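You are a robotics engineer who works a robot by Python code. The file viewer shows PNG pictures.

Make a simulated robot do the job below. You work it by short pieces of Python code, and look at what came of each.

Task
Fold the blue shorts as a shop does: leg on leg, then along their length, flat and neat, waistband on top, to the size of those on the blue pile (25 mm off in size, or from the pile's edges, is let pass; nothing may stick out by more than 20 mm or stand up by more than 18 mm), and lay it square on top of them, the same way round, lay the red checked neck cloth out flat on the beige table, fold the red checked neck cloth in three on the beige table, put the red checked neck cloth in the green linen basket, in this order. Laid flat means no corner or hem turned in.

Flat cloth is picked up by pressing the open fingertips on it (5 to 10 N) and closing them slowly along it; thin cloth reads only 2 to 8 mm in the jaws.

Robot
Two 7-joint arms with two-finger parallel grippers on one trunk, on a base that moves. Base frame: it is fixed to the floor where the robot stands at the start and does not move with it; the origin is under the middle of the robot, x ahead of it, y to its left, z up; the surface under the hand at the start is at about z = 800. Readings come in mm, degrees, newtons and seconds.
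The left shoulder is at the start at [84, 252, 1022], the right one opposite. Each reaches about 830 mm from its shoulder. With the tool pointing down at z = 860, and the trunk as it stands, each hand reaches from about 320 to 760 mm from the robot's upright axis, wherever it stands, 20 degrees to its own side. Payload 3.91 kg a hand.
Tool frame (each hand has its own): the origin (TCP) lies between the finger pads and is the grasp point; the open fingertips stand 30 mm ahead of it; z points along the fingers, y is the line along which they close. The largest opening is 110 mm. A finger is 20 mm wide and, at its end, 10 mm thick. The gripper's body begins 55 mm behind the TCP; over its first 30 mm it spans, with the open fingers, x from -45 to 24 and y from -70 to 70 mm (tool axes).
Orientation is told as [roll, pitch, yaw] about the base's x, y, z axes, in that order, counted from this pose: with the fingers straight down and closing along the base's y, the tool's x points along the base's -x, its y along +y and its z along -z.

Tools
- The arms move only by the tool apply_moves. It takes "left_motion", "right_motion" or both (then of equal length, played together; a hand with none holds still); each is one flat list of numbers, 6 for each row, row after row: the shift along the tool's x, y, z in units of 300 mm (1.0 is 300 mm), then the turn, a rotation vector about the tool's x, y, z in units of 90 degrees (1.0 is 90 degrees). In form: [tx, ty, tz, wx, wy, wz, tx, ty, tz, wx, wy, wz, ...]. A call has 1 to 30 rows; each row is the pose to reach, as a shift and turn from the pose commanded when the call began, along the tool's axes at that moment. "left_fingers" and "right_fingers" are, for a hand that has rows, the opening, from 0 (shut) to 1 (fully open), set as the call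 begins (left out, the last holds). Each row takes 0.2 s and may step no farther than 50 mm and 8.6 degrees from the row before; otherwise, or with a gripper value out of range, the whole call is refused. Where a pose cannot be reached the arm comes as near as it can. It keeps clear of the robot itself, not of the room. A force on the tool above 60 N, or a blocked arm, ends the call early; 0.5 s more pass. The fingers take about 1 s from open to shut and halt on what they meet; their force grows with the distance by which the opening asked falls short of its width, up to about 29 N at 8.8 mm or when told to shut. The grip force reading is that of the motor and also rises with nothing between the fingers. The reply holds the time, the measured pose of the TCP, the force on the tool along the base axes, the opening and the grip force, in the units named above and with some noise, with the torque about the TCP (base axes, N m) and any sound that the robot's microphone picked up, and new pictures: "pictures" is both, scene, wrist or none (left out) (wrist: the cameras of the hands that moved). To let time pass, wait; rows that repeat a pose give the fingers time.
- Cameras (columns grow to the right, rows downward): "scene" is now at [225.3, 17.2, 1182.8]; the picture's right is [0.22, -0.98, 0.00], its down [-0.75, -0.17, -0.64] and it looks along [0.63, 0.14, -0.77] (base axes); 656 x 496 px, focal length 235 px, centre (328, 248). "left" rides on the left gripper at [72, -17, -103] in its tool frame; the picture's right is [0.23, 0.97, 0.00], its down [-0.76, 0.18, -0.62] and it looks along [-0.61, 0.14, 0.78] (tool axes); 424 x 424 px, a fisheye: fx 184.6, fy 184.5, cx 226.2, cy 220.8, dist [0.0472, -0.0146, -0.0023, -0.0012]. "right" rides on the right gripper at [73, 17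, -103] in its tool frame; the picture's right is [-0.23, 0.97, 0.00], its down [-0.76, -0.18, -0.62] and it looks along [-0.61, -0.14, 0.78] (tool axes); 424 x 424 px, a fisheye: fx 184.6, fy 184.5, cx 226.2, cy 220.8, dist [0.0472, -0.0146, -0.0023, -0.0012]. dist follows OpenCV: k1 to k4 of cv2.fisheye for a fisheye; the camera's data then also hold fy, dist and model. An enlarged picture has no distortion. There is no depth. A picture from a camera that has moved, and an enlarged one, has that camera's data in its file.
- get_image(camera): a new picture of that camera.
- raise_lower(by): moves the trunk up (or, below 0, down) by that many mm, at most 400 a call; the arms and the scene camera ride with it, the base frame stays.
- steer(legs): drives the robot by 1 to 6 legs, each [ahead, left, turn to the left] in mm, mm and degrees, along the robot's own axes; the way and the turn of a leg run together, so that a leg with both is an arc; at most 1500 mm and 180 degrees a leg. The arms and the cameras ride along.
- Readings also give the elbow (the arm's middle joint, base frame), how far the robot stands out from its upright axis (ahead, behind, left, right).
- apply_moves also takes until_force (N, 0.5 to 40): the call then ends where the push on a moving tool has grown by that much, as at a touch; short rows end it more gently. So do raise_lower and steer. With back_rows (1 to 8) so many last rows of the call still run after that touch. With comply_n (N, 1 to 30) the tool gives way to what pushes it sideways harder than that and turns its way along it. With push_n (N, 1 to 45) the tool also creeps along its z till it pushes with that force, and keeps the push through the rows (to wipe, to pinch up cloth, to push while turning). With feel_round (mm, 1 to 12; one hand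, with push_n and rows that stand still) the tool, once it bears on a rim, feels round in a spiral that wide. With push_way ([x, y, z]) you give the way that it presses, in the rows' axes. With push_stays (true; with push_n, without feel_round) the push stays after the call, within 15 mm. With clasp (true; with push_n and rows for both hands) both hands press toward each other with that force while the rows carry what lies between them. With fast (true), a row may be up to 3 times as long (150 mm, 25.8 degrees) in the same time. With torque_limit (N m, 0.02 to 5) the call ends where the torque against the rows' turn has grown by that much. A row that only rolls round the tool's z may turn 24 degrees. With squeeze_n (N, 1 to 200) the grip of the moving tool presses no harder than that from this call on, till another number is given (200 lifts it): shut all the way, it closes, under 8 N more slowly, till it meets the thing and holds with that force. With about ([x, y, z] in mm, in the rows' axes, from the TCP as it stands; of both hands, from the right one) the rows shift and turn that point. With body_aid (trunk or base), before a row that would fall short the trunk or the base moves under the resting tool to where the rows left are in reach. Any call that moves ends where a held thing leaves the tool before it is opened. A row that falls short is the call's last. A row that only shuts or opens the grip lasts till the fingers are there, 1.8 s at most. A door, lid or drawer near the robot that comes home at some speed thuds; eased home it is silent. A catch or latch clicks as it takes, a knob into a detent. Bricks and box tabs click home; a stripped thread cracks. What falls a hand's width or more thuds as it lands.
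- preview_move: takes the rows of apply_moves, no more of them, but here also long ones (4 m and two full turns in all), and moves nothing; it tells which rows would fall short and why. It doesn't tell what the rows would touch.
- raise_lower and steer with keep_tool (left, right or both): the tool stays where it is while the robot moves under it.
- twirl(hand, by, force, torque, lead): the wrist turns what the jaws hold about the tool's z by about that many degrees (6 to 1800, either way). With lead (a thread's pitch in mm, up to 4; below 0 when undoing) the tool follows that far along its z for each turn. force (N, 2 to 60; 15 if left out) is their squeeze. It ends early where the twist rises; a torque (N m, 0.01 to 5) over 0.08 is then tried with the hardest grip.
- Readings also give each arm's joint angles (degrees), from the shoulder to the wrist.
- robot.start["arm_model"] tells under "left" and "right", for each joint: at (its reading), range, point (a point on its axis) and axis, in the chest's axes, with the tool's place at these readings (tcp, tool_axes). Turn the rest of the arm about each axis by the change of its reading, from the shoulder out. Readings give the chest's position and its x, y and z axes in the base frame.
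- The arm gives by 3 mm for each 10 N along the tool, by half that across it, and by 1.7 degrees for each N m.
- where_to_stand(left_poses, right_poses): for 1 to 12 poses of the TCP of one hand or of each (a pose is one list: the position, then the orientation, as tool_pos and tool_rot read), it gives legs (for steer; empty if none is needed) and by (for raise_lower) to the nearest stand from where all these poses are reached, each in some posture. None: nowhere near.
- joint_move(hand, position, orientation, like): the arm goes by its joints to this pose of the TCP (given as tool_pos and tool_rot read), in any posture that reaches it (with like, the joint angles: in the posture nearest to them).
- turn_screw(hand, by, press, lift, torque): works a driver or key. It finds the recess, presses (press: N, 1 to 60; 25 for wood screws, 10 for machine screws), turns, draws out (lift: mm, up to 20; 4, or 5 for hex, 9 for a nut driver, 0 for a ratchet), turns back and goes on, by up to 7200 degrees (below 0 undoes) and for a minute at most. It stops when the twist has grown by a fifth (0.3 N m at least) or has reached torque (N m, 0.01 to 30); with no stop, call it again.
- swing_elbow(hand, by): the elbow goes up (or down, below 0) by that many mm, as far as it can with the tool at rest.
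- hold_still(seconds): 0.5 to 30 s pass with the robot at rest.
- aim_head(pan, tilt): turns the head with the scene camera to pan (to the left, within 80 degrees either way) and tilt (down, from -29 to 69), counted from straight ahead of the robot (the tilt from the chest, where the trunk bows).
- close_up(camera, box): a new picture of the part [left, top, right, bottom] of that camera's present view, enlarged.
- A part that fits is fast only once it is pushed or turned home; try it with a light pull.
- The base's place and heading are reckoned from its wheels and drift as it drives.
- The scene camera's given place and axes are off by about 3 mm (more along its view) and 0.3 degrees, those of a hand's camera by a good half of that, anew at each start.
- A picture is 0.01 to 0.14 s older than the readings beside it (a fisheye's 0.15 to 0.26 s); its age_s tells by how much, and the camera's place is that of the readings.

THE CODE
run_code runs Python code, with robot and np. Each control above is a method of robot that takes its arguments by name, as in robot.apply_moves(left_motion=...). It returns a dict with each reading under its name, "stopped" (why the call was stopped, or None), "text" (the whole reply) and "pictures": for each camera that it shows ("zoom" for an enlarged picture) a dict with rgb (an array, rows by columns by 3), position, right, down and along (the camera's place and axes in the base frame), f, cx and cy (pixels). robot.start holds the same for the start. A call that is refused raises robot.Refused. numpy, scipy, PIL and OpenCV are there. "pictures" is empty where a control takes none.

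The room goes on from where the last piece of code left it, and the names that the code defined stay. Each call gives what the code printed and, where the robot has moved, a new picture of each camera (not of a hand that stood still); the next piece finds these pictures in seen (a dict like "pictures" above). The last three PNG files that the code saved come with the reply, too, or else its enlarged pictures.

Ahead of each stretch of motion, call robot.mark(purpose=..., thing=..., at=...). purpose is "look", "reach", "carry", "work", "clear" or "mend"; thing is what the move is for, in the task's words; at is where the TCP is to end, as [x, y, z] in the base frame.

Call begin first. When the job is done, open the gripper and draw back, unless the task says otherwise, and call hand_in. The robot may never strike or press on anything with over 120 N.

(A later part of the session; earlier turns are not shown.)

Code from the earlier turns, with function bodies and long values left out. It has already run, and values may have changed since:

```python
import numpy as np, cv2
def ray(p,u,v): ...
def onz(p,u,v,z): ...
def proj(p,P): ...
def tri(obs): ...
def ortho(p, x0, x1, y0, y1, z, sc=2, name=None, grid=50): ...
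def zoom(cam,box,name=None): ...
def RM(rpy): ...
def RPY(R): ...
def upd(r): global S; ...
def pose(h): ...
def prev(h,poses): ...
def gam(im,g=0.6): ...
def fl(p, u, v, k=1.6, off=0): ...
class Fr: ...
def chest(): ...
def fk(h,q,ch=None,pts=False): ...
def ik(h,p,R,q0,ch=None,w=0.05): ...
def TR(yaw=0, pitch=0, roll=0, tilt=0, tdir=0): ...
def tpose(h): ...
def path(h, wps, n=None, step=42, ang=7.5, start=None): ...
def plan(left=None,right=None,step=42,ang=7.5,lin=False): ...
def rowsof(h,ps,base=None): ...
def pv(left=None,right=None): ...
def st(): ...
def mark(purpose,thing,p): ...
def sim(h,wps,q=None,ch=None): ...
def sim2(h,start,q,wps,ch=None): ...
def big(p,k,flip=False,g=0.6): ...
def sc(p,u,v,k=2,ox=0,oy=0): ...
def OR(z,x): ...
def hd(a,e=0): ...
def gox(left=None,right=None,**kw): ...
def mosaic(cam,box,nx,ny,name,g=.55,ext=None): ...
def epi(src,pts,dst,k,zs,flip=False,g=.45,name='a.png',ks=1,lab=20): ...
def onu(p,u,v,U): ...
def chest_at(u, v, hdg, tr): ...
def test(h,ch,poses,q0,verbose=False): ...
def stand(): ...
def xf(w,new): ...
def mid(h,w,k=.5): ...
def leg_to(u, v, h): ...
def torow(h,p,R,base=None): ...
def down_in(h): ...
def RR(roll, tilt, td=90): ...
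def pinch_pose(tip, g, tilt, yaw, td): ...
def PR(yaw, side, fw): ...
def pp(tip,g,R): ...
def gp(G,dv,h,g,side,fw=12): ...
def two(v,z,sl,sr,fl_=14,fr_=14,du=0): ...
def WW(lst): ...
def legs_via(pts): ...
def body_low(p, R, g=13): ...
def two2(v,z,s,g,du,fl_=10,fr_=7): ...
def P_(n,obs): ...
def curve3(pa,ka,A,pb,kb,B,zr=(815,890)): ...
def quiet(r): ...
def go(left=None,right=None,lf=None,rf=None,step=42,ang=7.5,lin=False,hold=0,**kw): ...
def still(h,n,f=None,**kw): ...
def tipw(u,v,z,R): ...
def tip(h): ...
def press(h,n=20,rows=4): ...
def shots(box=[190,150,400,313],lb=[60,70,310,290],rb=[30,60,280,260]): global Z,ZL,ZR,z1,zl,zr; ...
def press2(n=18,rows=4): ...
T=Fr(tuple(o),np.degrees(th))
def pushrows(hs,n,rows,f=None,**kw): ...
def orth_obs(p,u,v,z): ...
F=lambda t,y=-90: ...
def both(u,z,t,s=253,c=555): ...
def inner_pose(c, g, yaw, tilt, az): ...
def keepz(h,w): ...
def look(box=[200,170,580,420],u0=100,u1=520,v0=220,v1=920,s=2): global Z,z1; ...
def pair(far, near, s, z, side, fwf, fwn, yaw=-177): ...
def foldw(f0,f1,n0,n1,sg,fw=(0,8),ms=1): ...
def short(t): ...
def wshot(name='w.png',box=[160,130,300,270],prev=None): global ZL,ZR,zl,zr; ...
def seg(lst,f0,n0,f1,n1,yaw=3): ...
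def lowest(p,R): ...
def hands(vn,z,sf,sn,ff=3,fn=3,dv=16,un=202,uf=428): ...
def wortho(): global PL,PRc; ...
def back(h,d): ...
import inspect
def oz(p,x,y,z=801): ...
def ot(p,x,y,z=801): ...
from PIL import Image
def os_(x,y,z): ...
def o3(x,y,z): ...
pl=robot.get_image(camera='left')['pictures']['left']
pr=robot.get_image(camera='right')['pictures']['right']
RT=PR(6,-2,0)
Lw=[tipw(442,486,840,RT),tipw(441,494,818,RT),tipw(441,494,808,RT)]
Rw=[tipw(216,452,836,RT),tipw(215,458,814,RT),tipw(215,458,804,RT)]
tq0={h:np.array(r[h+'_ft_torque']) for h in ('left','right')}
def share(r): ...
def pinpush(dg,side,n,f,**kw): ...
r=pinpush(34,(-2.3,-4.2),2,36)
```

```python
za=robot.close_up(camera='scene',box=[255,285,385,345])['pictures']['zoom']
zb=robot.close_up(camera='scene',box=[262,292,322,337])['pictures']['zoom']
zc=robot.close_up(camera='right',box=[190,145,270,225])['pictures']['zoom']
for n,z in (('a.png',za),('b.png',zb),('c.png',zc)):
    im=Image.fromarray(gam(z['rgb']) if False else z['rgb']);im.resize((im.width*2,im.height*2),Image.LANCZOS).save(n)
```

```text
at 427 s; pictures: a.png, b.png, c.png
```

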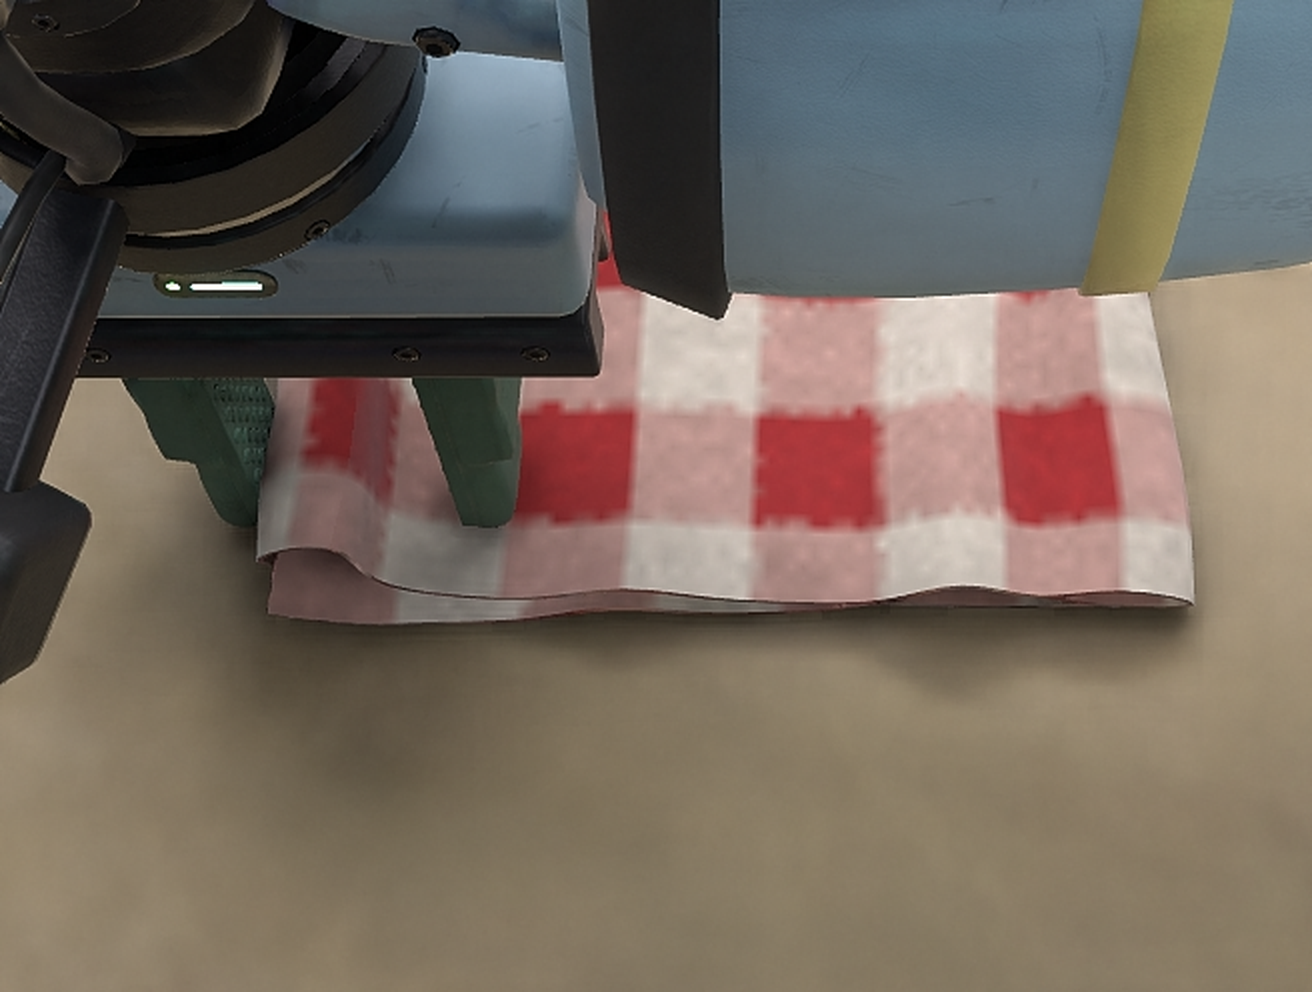

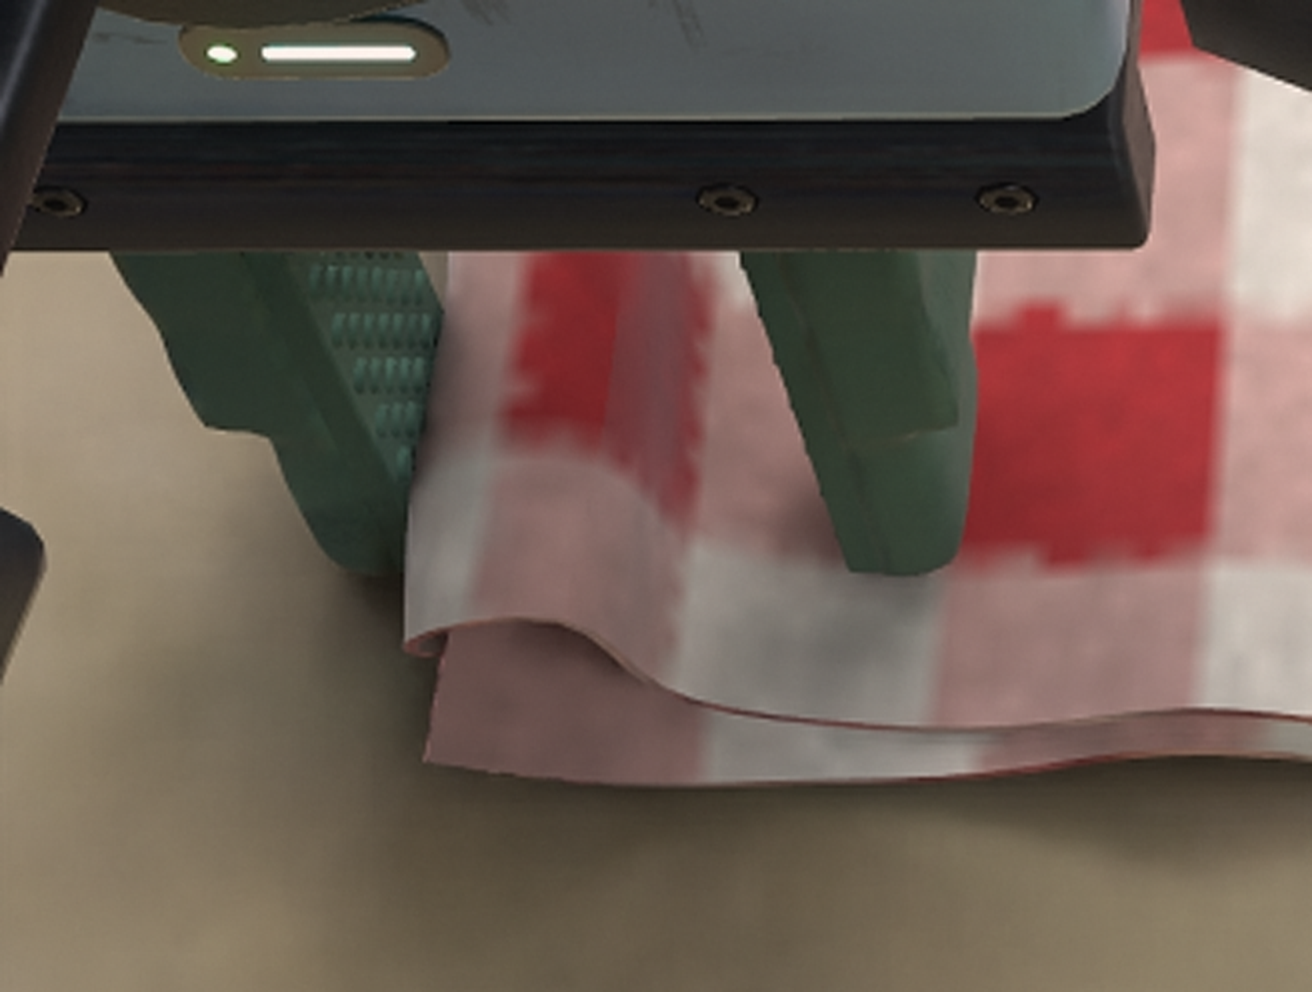

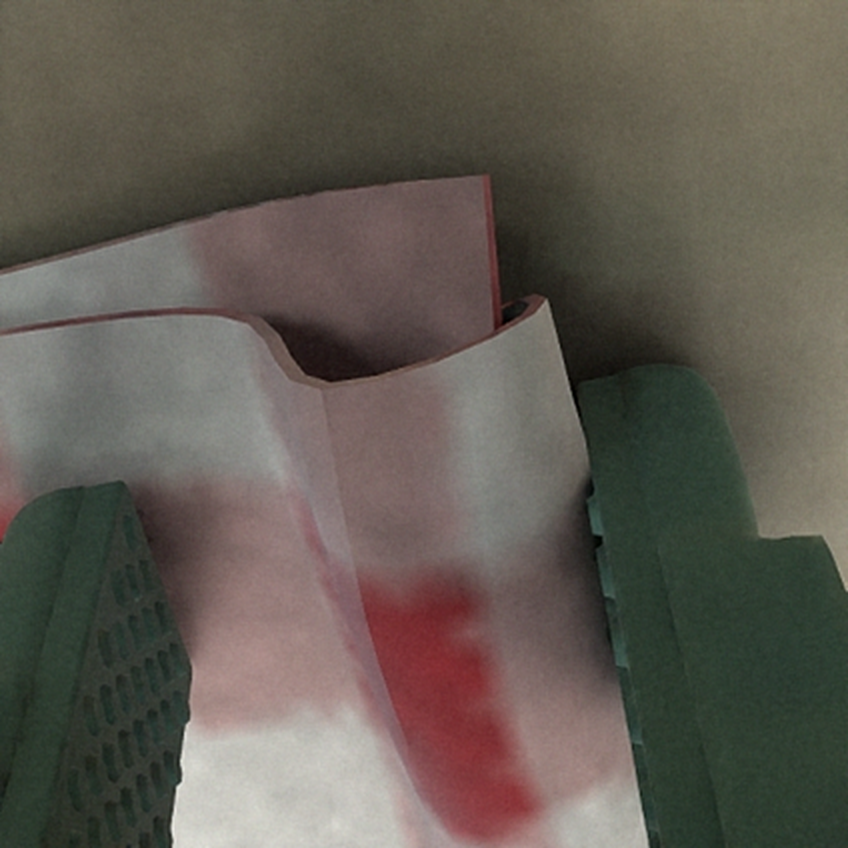

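```python
r=pinpush(30,(-4.5,-7),4,0,squeeze_n=25)
share(r);st();print(tip('left'),tip('right'))
wshot(box=[150,120,300,250])
zb=robot.close_up(camera='scene',box=[262,292,342,342])['pictures']['zoom']
im=Image.fromarray(zb['rgb']);im.resize((im.width*2,im.height*2),Image.LANCZOS).save('b.png')
```

```text
left torque about u -0.031 Fz 9.6 gap 5.9  outer-inner N -3.9
right torque about u -0.014 Fz 6.6 gap 12.2  outer-inner N -1.3
left [443.4 465.3 834.2] [-7.1  0.7  5.8] F [-1.8 -0.5  9.6] gap 5.9 13.2 q [106  28 -74  73  80 -89  53] elb [ 215.   693.9 1005.9]
right [218.4 429.9 829.4] [-6.7  0.5  5.8] F [1.7 1.6 6.6] gap 12.2 23.9 q [113 -10 -92  85 -98  95 -96] elb [ 190.4  144.7 1030. ]
t 428.4 robot [-188.7  340.8] -4.7 trunk [-342.0, 172.0] stopped None
[443.4 461.5 804.4] [218.5 426.4 799.6]
at 429 s; pictures: scene, right, left, w.png, b.png
```

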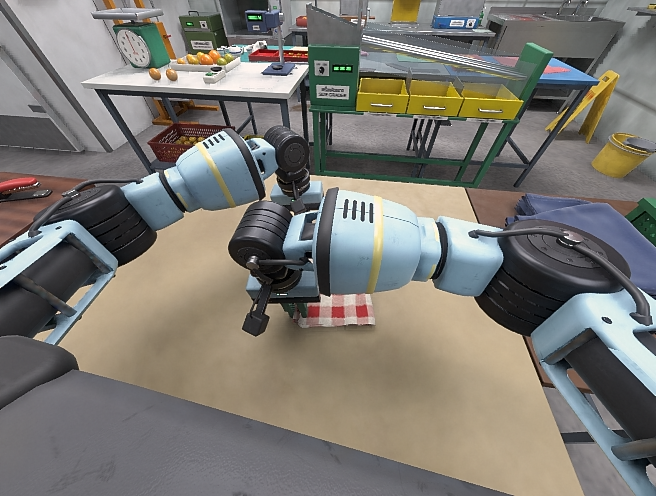

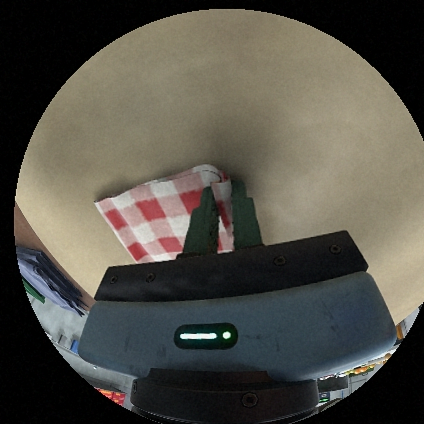

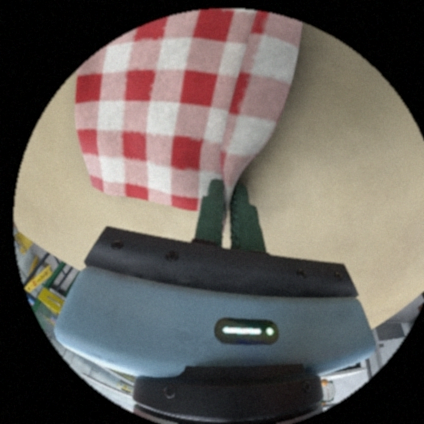

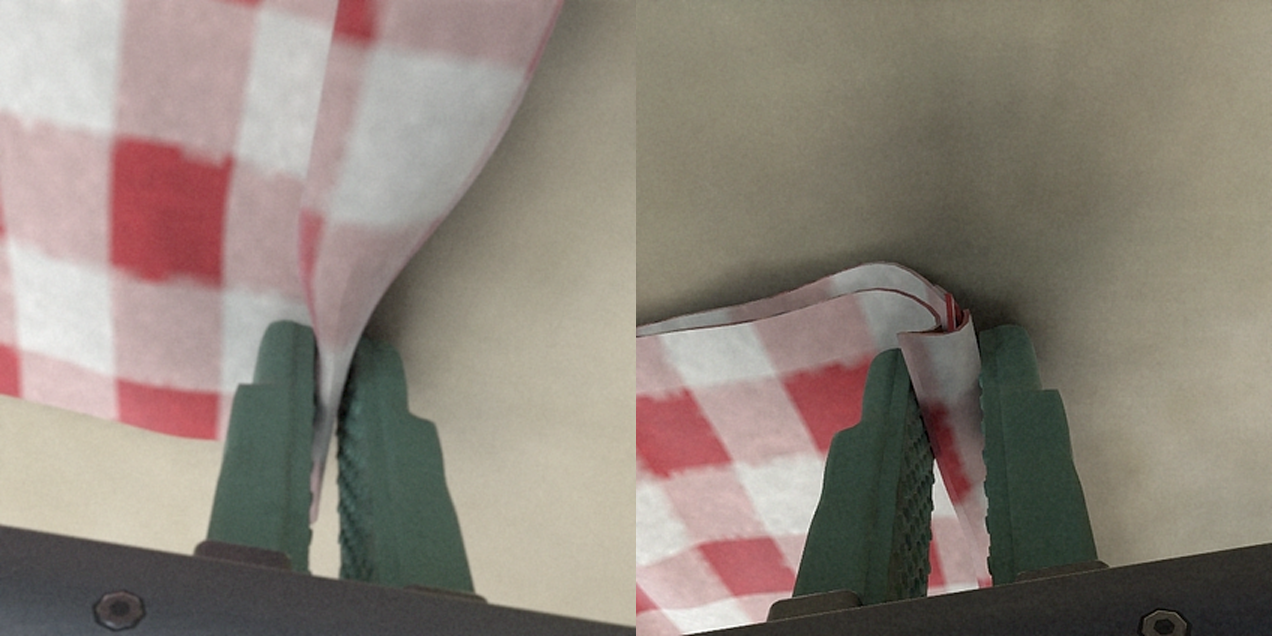

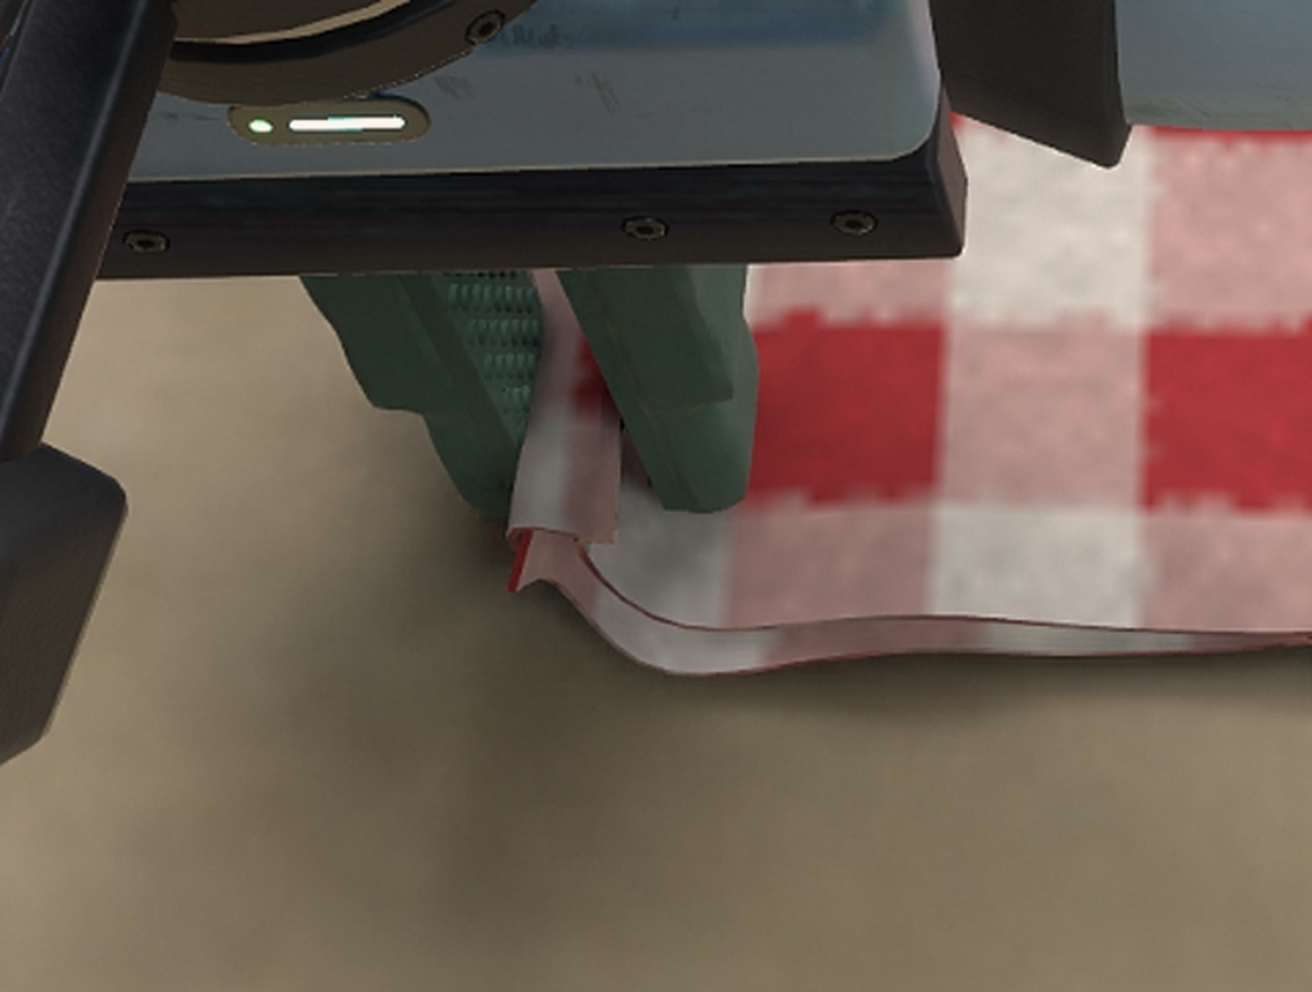

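```python
r=pushrows(['left','right'],5,3,f=0)
share(r);st();print(tip('left'),tip('right'))
wshot(box=[150,120,300,250])
zb=robot.close_up(camera='scene',box=[262,292,342,342])['pictures']['zoom']
im=Image.fromarray(zb['rgb']);im.resize((im.width*2,im.height*2),Image.LANCZOS).save('b.png')
```

```text
left [443.2 461.5 804.7] [-1.5  0.1  4.8] gap 5.2 28.0
right [218.7 426.2 799.5] [0.8 0.9 7. ] gap 12.2 23.7
left torque about u -0.045 Fz 4.8 gap 5.2  outer-inner N -5.9
right torque about u -0.031 Fz 7.0 gap 12.2  outer-inner N -2.8
left [443.4 465.2 834.5] [-6.9  1.   5.9] F [-1.5  0.1  4.8] gap 5.2 28.0 q [106  28 -74  73  80 -90  53] elb [ 215.   693.  1005.9]
right [218.6 429.7 829.3] [-6.7  0.5  5.8] F [0.8 0.9 7. ] gap 12.2 23.7 q [113 -10 -92  85 -98  95 -96] elb [ 190.4  144.7 1030. ]
t 429.5 robot [-188.7  340.8] -4.7 trunk [-342.0, 172.0] stopped None
[443.2 461.5 804.7] [218.7 426.2 799.5]
at 430 s; pictures: scene, w.png, b.png
```

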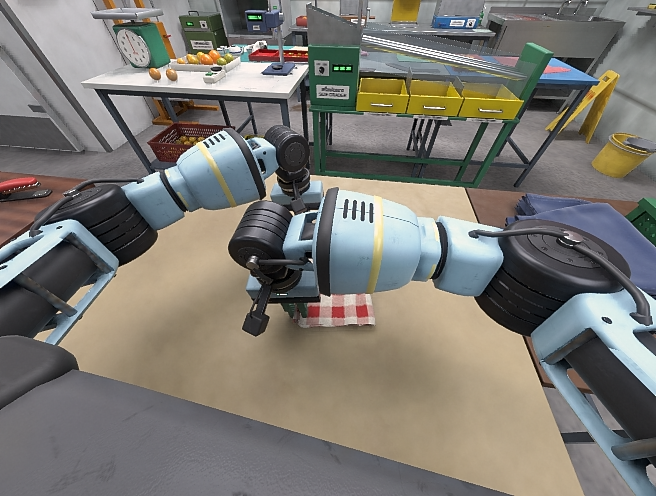

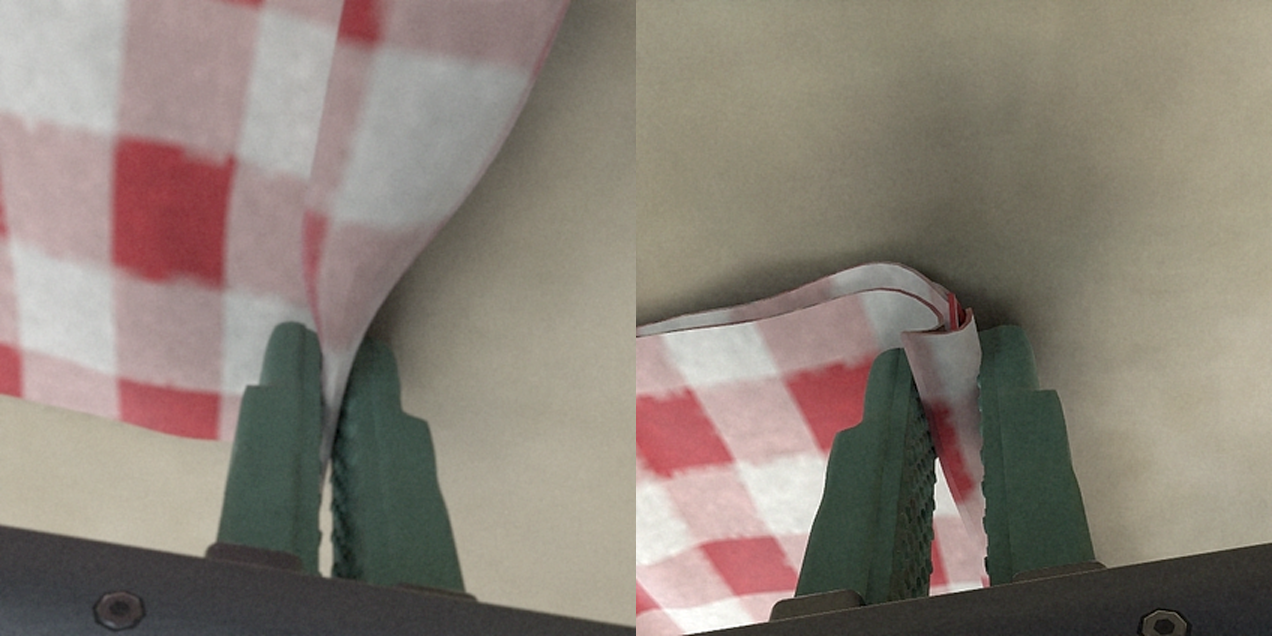

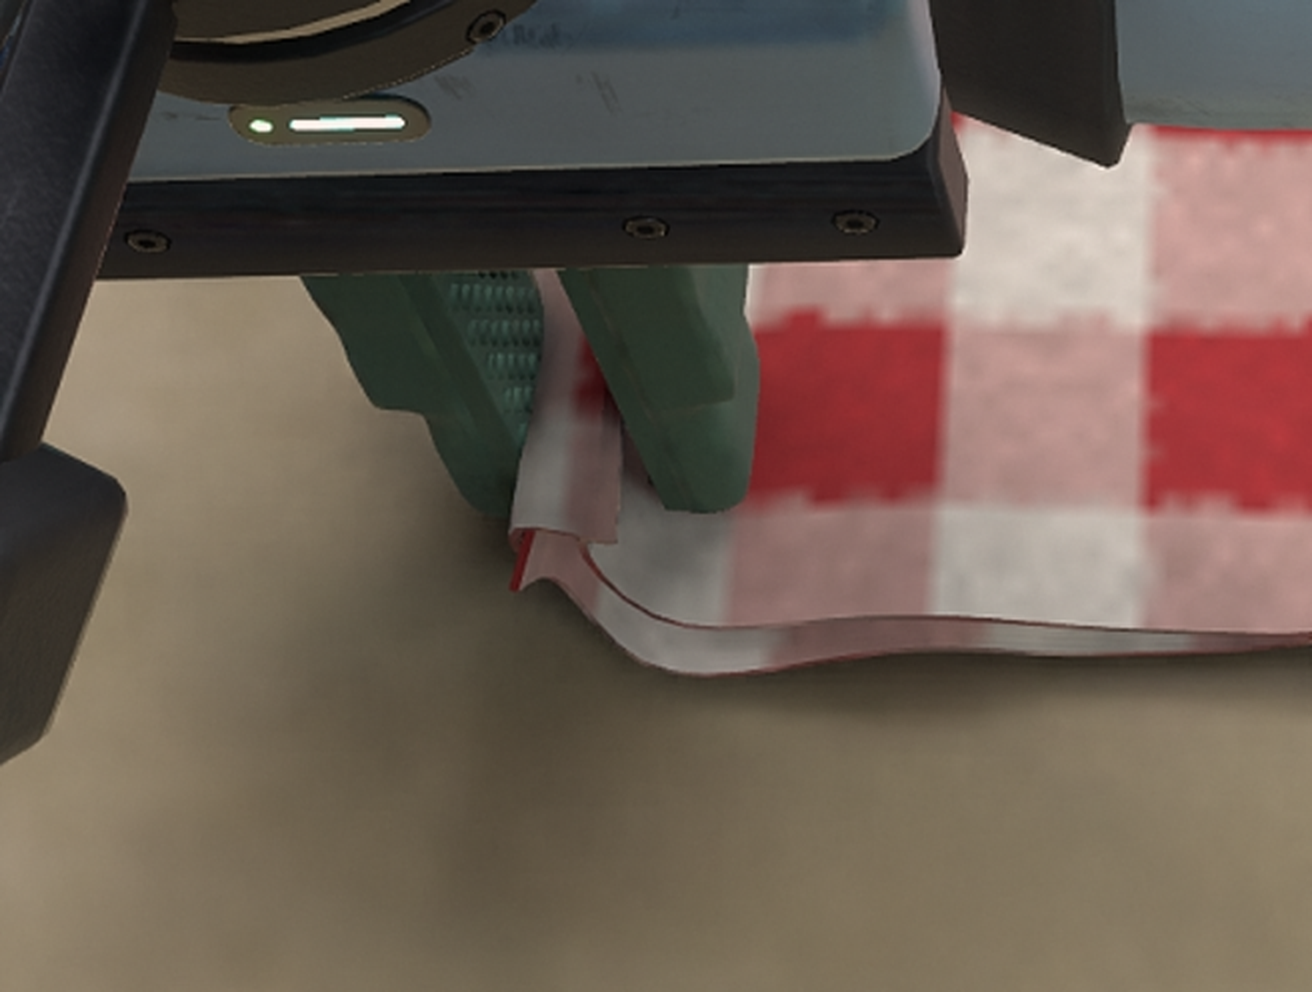

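```python
Lw=[tipw(444,457,825,PR(6,-6,0)),tipw(446,438,885,PR(6,-4,0))]
Rw=[tipw(219,422,820,PR(6,-6,0)),tipw(221,405,880,PR(6,-4,0))]
print(pv(Lw,Rw))
mark('carry','red checked neck cloth',Rw[-1][0])
r=gox(Lw,Rw,step=18)
st()
wshot(box=[120,90,330,260])
look(box=[200,170,460,400],u0=120,u1=520,v0=220,v1=620,s=2.5)
```

```text
every row is in reach
left [446.5 440.1 913.4] [-4.1  0.6  6. ] F [-0.9 -0.8  0.1] gap 4.9 27.1 q [114  23 -72  71  81 -99  56] elb [ 229.8  665.7 1045.9]
right [221.8 407.4 908.6] [-4.5  0.5  5.8] F [ 0.4 -0.2  0.2] gap 12.2 22.6 q [120  -5 -86  91 -91  99 -95] elb [ 197.9  114.9 1075.9]
t 431.0 robot [-188.7  340.8] -4.7 trunk [-342.0, 172.0] stopped None
at 431 s; pictures: scene, right, left, w.png, z1.png, o.png
```

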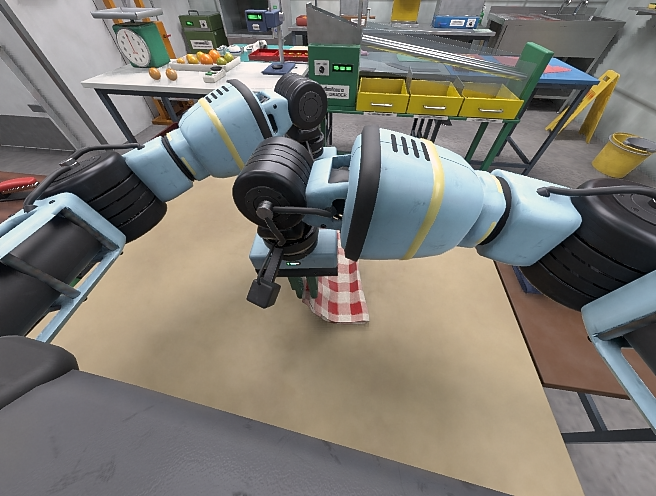

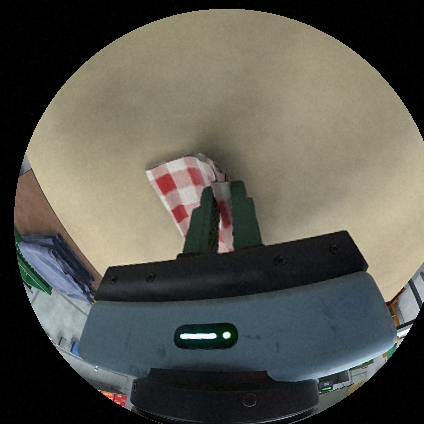

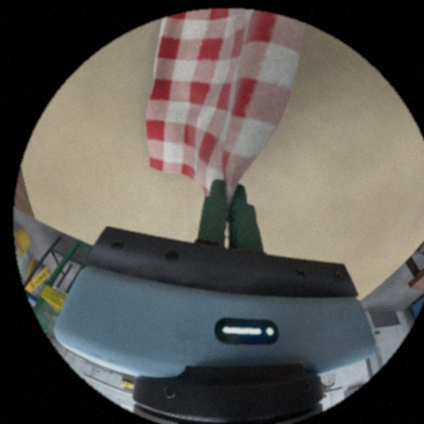

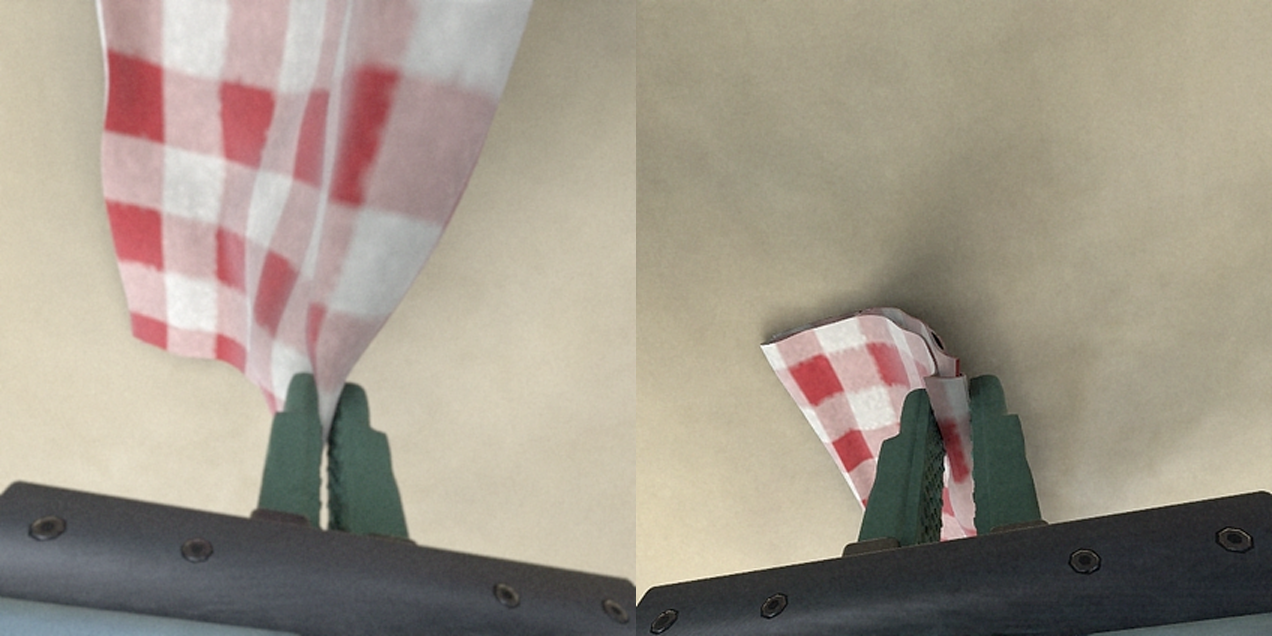

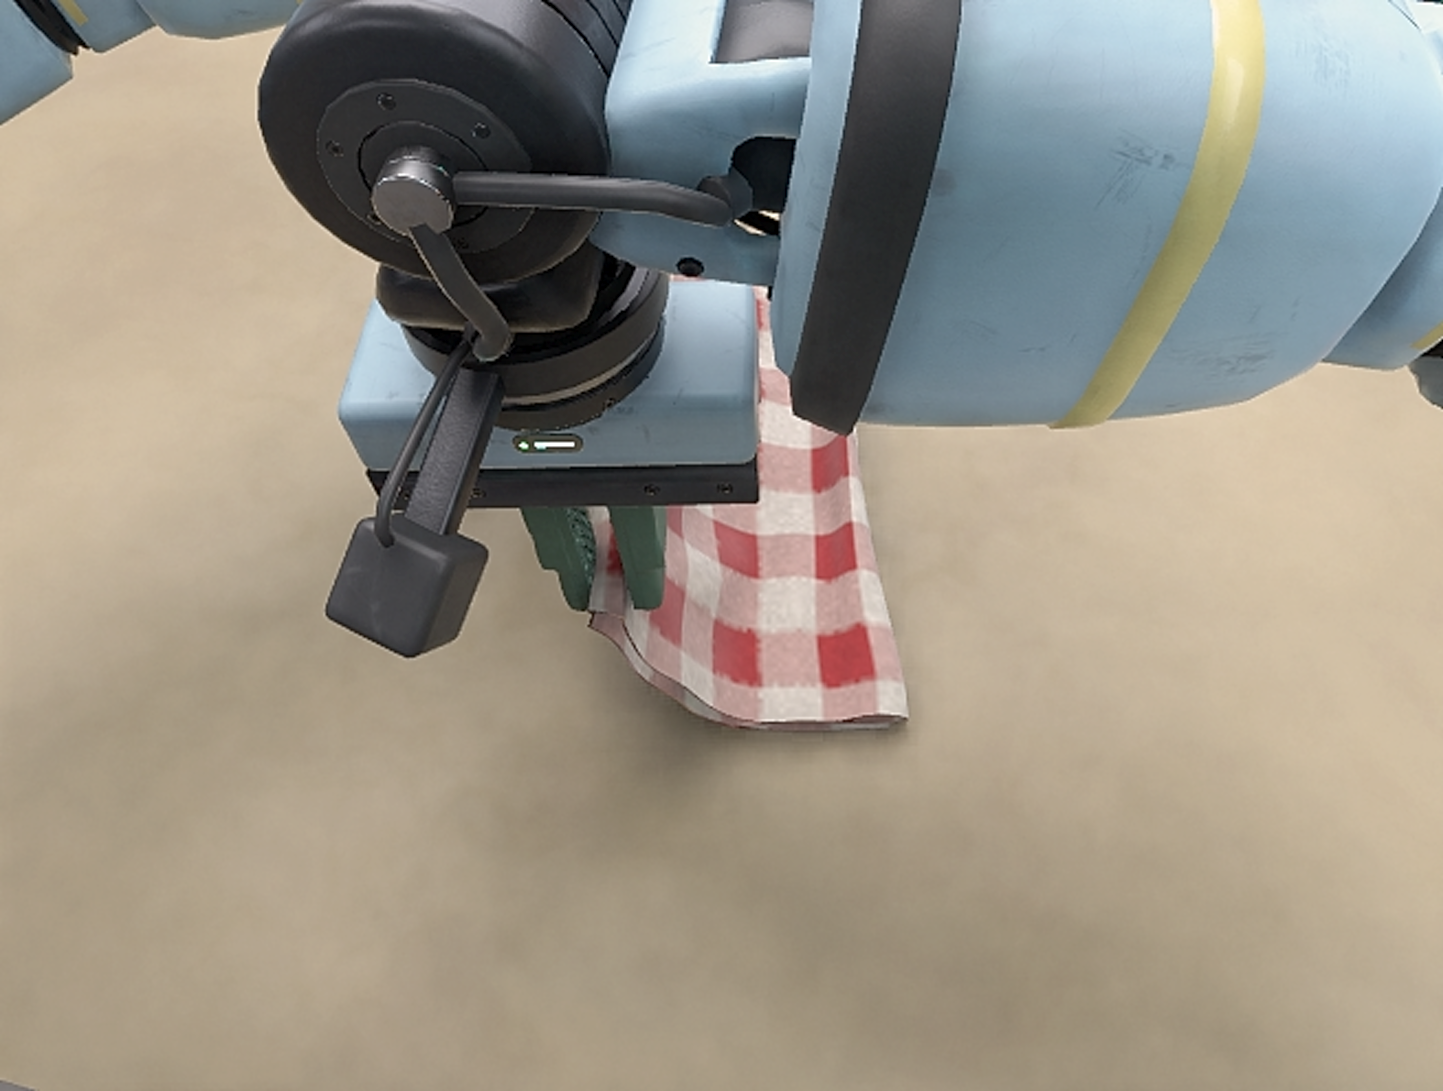

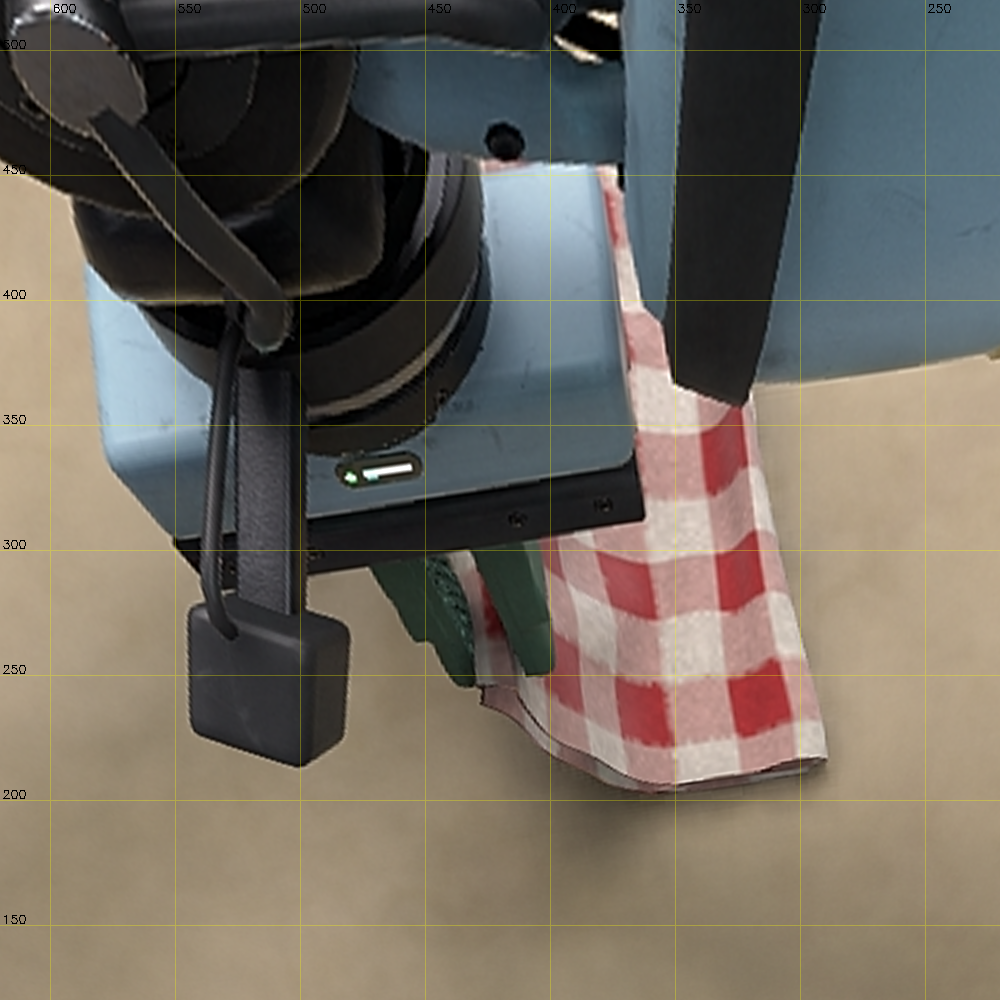

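```python
print(tip('left'),tip('right'),np.linalg.norm(tip('left')-tip('right')))
def lay(vt,un=268,ang=0.5,zf=805):
    # vt: where the free edge is to lie
    L_=[];R_=[]
    d=np.array([np.cos(np.radians(ang)),np.sin(np.radians(ang))])*227.6
    for dv,z,s in ((8,240,0),(6,150,0),(22,125,-3),(65,82,-6),(115,36,-8),(139,9,-7)):
        L_.append(tipw(un+d[0],vt+dv+d[1],zf+z+2,PR(ang-2.5,s,0)));R_.append(tipw(un,vt+dv,zf+z-2,PR(ang-2.5,s,0)))
    return L_,R_
L_,R_=lay(-622)
for sb in ((-178,-565,-12),(-178,-605,-5),(-178,-585,-10)):
    Lx,Rx=xf(L_,sb),xf(R_,sb)
    print(sb,np.round(Lx[0][0]),np.round(Rx[0][0]),np.round(Lx[-1][0]),np.round(Rx[-1][0]))
    print(pv([tipw(456,405,960,PR(6,-2,0))]+Lx,[tipw(231,372,955,PR(6,-2,0))]+Rx)[:400])
```

```text
[446.4 438.  883.5] [221.7 405.  878.7] 227.1458721625545
(-178, -565, -12) [ 485.  379. 1077.] [ 260.  349. 1073.] [468. 513. 846.] [243. 482. 842.]
right hand would fall short: row 6, 7 (row 6: the arm would meet the robot's body; short by 10.0 mm and 0.0 degrees; no clear posture reaches the last pose from here; it does with the base 71.0 mm ahead and 71.0 to the left; it does with the tool turned by [7.0, 13.0, -1.0] degrees about the base axes; with body_aid the robot looks for a place from which the rows are in reach)
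(-178, -605, -5) [ 485.  337. 1077.] [ 257.  334. 1073.] [484. 472. 846.] [257. 469. 842.]
left hand would fall short: row 2, 3 (row 2: the arm would meet the robot's body; short by 22.0 mm and 1.0 degrees; another posture of the arm reaches the last pose; with body_aid the robot looks for a place from which the rows are in reach)
right hand would fall short: row 7 (row 7: the arm would meet the robot's body; short by 36.0 mm and 1.0 degrees; no clear posture reaches the last pose from 
(-178, -585, -10) [ 484.  376. 1077.] [ 258.  353. 1073.] [472. 510. 846.] [246. 487. 842.]
right hand would fall short: row 6, 7 (row 6: the arm would meet the robot's body; short by 22.0 mm and 1.0 degrees; no clear posture reaches the last pose from here; it does with the base 71.0 mm ahead and 71.0 to the left; it does with the tool turned by [15.0, 4.0, 0.0] degrees about the base axes; with body_aid the robot looks for a place from which the rows are in reach)
at 431 s; pictures: scene
```

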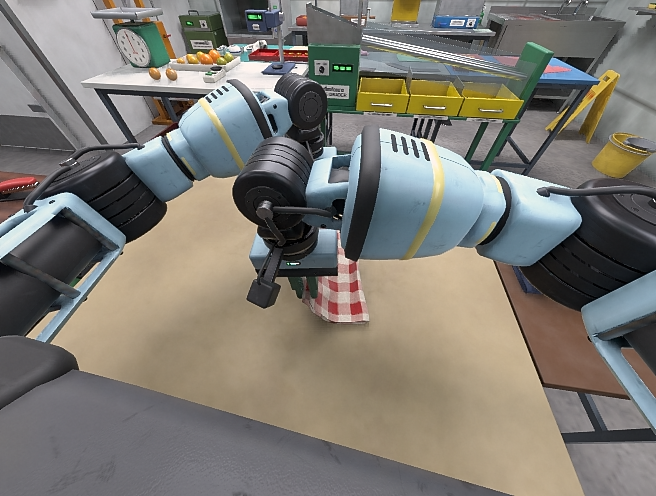

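```python
def lay(vt,un=266,ang=0.5,zf=805,rows=((14,240,0),(6,150,0),(22,125,0),(65,82,-2),(115,36,-3),(139,9,-3),(157,9,-1))):
    L_=[];R_=[]
    d=np.array([np.cos(np.radians(ang)),np.sin(np.radians(ang))])*227.2
    for dv,z,s in rows:
        L_.append(tipw(un+d[0],vt+dv+d[1],zf+z+2,PR(ang-2.5,s,0)));R_.append(tipw(un,vt+dv,zf+z-2,PR(ang-2.5,s,0)))
    return L_,R_
L_,R_=lay(-622)
for sb in ((-178,-545,-12),(-178,-525,-14),(-178,-530,-12),(-178,-510,-16)):
    Lx,Rx=xf(L_,sb),xf(R_,sb)
    print(sb,np.round(Lx[0][0]),np.round(Rx[0][0]),np.round(Lx[-1][0]),np.round(Rx[-1][0]))
    print('   ',pv([tipw(456,405,960,PR(6,-2,0))]+Lx,[tipw(231,372,955,PR(6,-2,0))]+Rx)[:200])
```

```text
(-178, -545, -12) [ 485.  365. 1077.] [ 260.  335. 1073.] [467. 508. 846.] [241. 477. 842.]
    left hand would fall short: row 2 (row 2: the arm is stretched; short by 5.0 mm and 0.0 degrees; another posture of the arm reaches the last pose; with body_aid the robot looks for a place from which 
(-178, -525, -14) [ 487.  369. 1077.] [ 263.  330. 1073.] [464. 511. 846.] [240. 472. 842.]
    left hand would fall short: row 2 (row 2: the arm is stretched; short by 6.0 mm and 0.0 degrees; another posture of the arm reaches the last pose; with body_aid the robot looks for a place from which 
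(-178, -530, -12) [ 487.  350. 1077.] [ 262.  320. 1073.] [468. 493. 846.] [243. 462. 842.]
    left hand would fall short: row 2 (row 2: the arm is stretched; short by 17.0 mm and 0.0 degrees; another posture of the arm reaches the last pose; with body_aid the robot looks for a place from which
(-178, -510, -16) [ 488.  378. 1077.] [ 266.  331. 1073.] [460. 519. 846.] [238. 472. 842.]
    left hand would fall short: row 2 (row 2: the arm is stretched; short by 3.0 mm and 0.0 degrees; another posture of the arm reaches the last pose; with body_aid the robot looks for a place from which
at 431 s; pictures: scene
```

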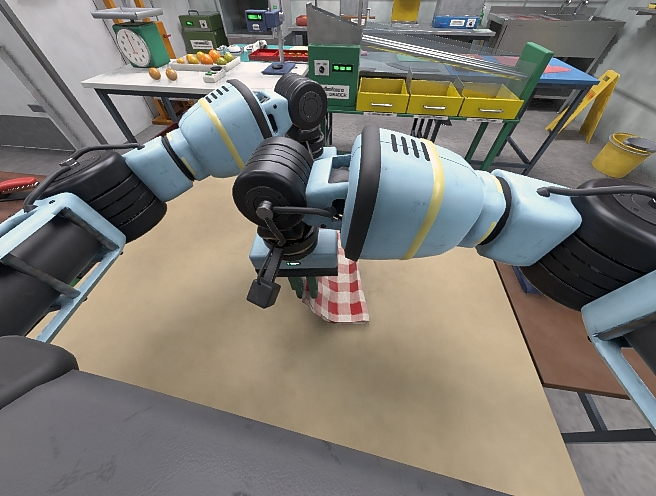

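```python
ROWS=((70,240,0),(30,195,0),(6,150,0),(22,125,0),(65,82,-2),(115,36,-3),(139,9,-3),(157,9,-1))
L_,R_=lay(-622,rows=ROWS)
sb=(-178,-540,-12.5)
Lx,Rx=xf(L_,sb),xf(R_,sb)
mid_l,mid_r=tipw(458,412,960,PR(6,-2,0)),tipw(233,379,955,PR(6,-2,0))
t_=pv([mid_l]+Lx,[mid_r]+Rx);print(t_[:300],np.round(Lx[0][0]),np.round(Rx[0][0]))
if 'every row' in t_:
    mark('carry','red checked neck cloth',Rx[0][0])
    r=gox([mid_l,Lx[0]],[mid_r,Rx[0]],step=24)
    st();wortho()
```

```text
every row is in reach [ 478.  422. 1077.] [ 253.  389. 1073.]
left [ 476.9  420.9 1076.1] [ 0.4 -0.3  5.5] F [-0.2 -0.4 -0.1] gap 4.9 27.1 q [ 133    7  -72   40   82 -112   43] elb [ 231.5  572.8 1156.9]
right [ 253.6  388.6 1073.2] [0.  0.2 6.3] F [-0.2 -0.3  0.2] gap 12.2 22.5 q [ 141   -2  -81   81  -71  101 -106] elb [ 177.4   97.6 1195.9]
t 433.4 robot [-188.7  340.8] -4.7 trunk [-342.0, 172.0] stopped None
at 433 s; pictures: scene, right, left, w.png
```

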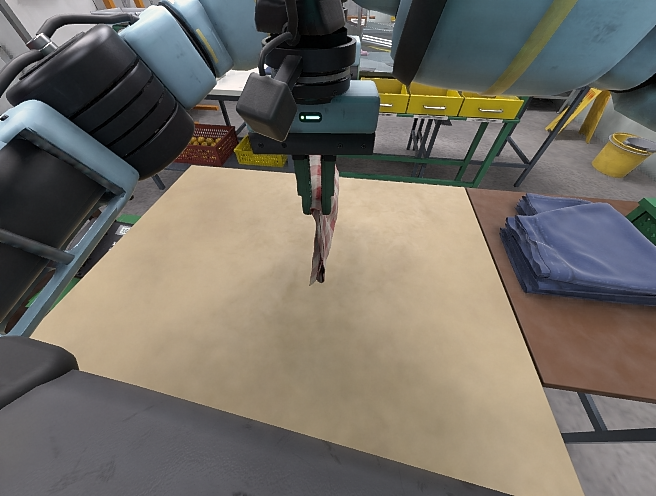

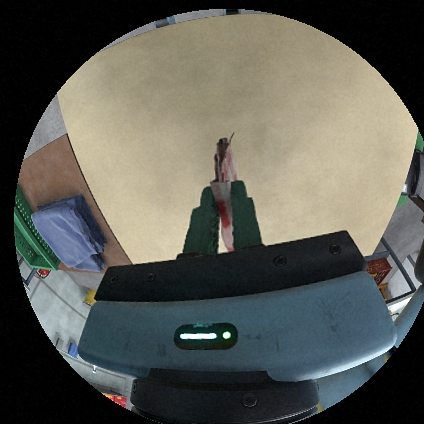

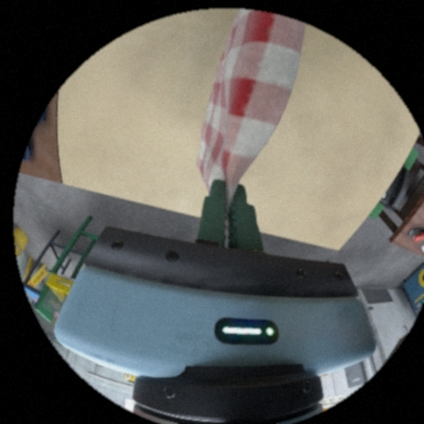

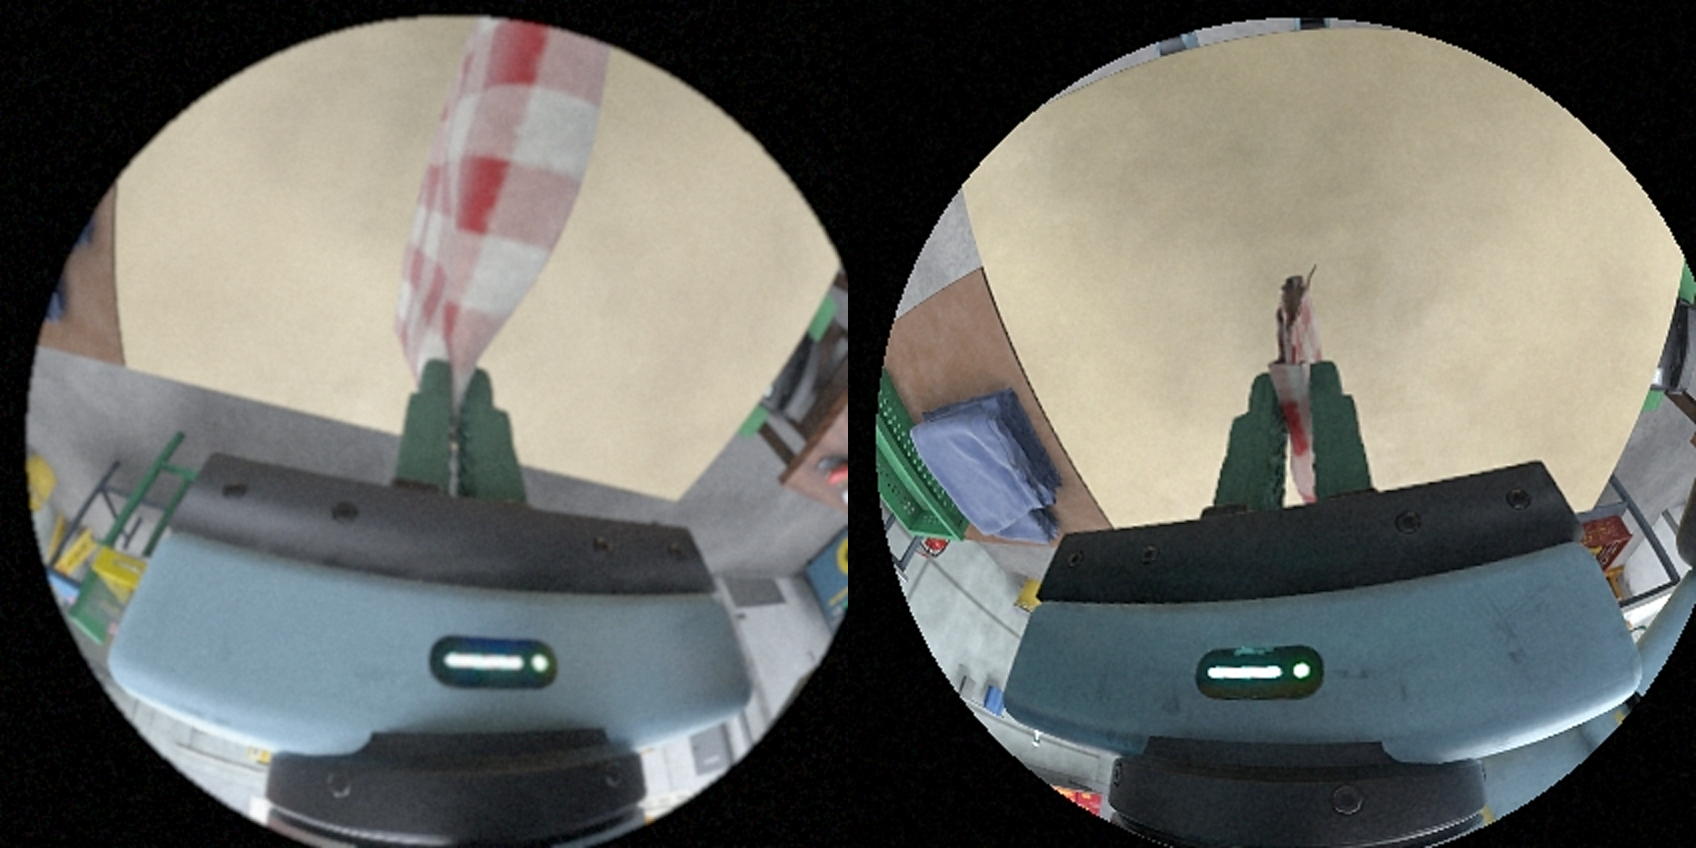

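```python
ps=robot.get_image(camera='scene')['pictures']['scene'];pr=robot.get_image(camera='right')['pictures']['right']
zs=robot.close_up(camera='scene',box=[270,190,370,300])['pictures']['zoom']
im=Image.fromarray(zs['rgb']);im.resize((im.width*2,im.height*2),Image.LANCZOS).save('a.png')
zq=robot.close_up(camera='scene',box=[470,170,656,470])['pictures']['zoom']
im=Image.fromarray(zq['rgb']);im.resize((im.width*2,im.height*2),Image.LANCZOS).save('b.png')
print(np.round(T.t(tri([(ps,309,286),(pr,233,132.5)])[0])) if True else '')
print('brown near-left',ot(ps,543,384,800),'near edge',ot(ps,655,393,800),'beige far right',ot(ps,466,188,800))
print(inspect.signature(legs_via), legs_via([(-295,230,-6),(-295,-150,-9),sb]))
```

```text
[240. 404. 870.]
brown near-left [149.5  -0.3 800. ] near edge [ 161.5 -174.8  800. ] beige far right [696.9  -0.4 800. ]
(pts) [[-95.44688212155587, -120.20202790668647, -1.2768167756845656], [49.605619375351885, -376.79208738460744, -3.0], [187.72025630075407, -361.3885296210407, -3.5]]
at 435 s; pictures: a.png, b.png
```

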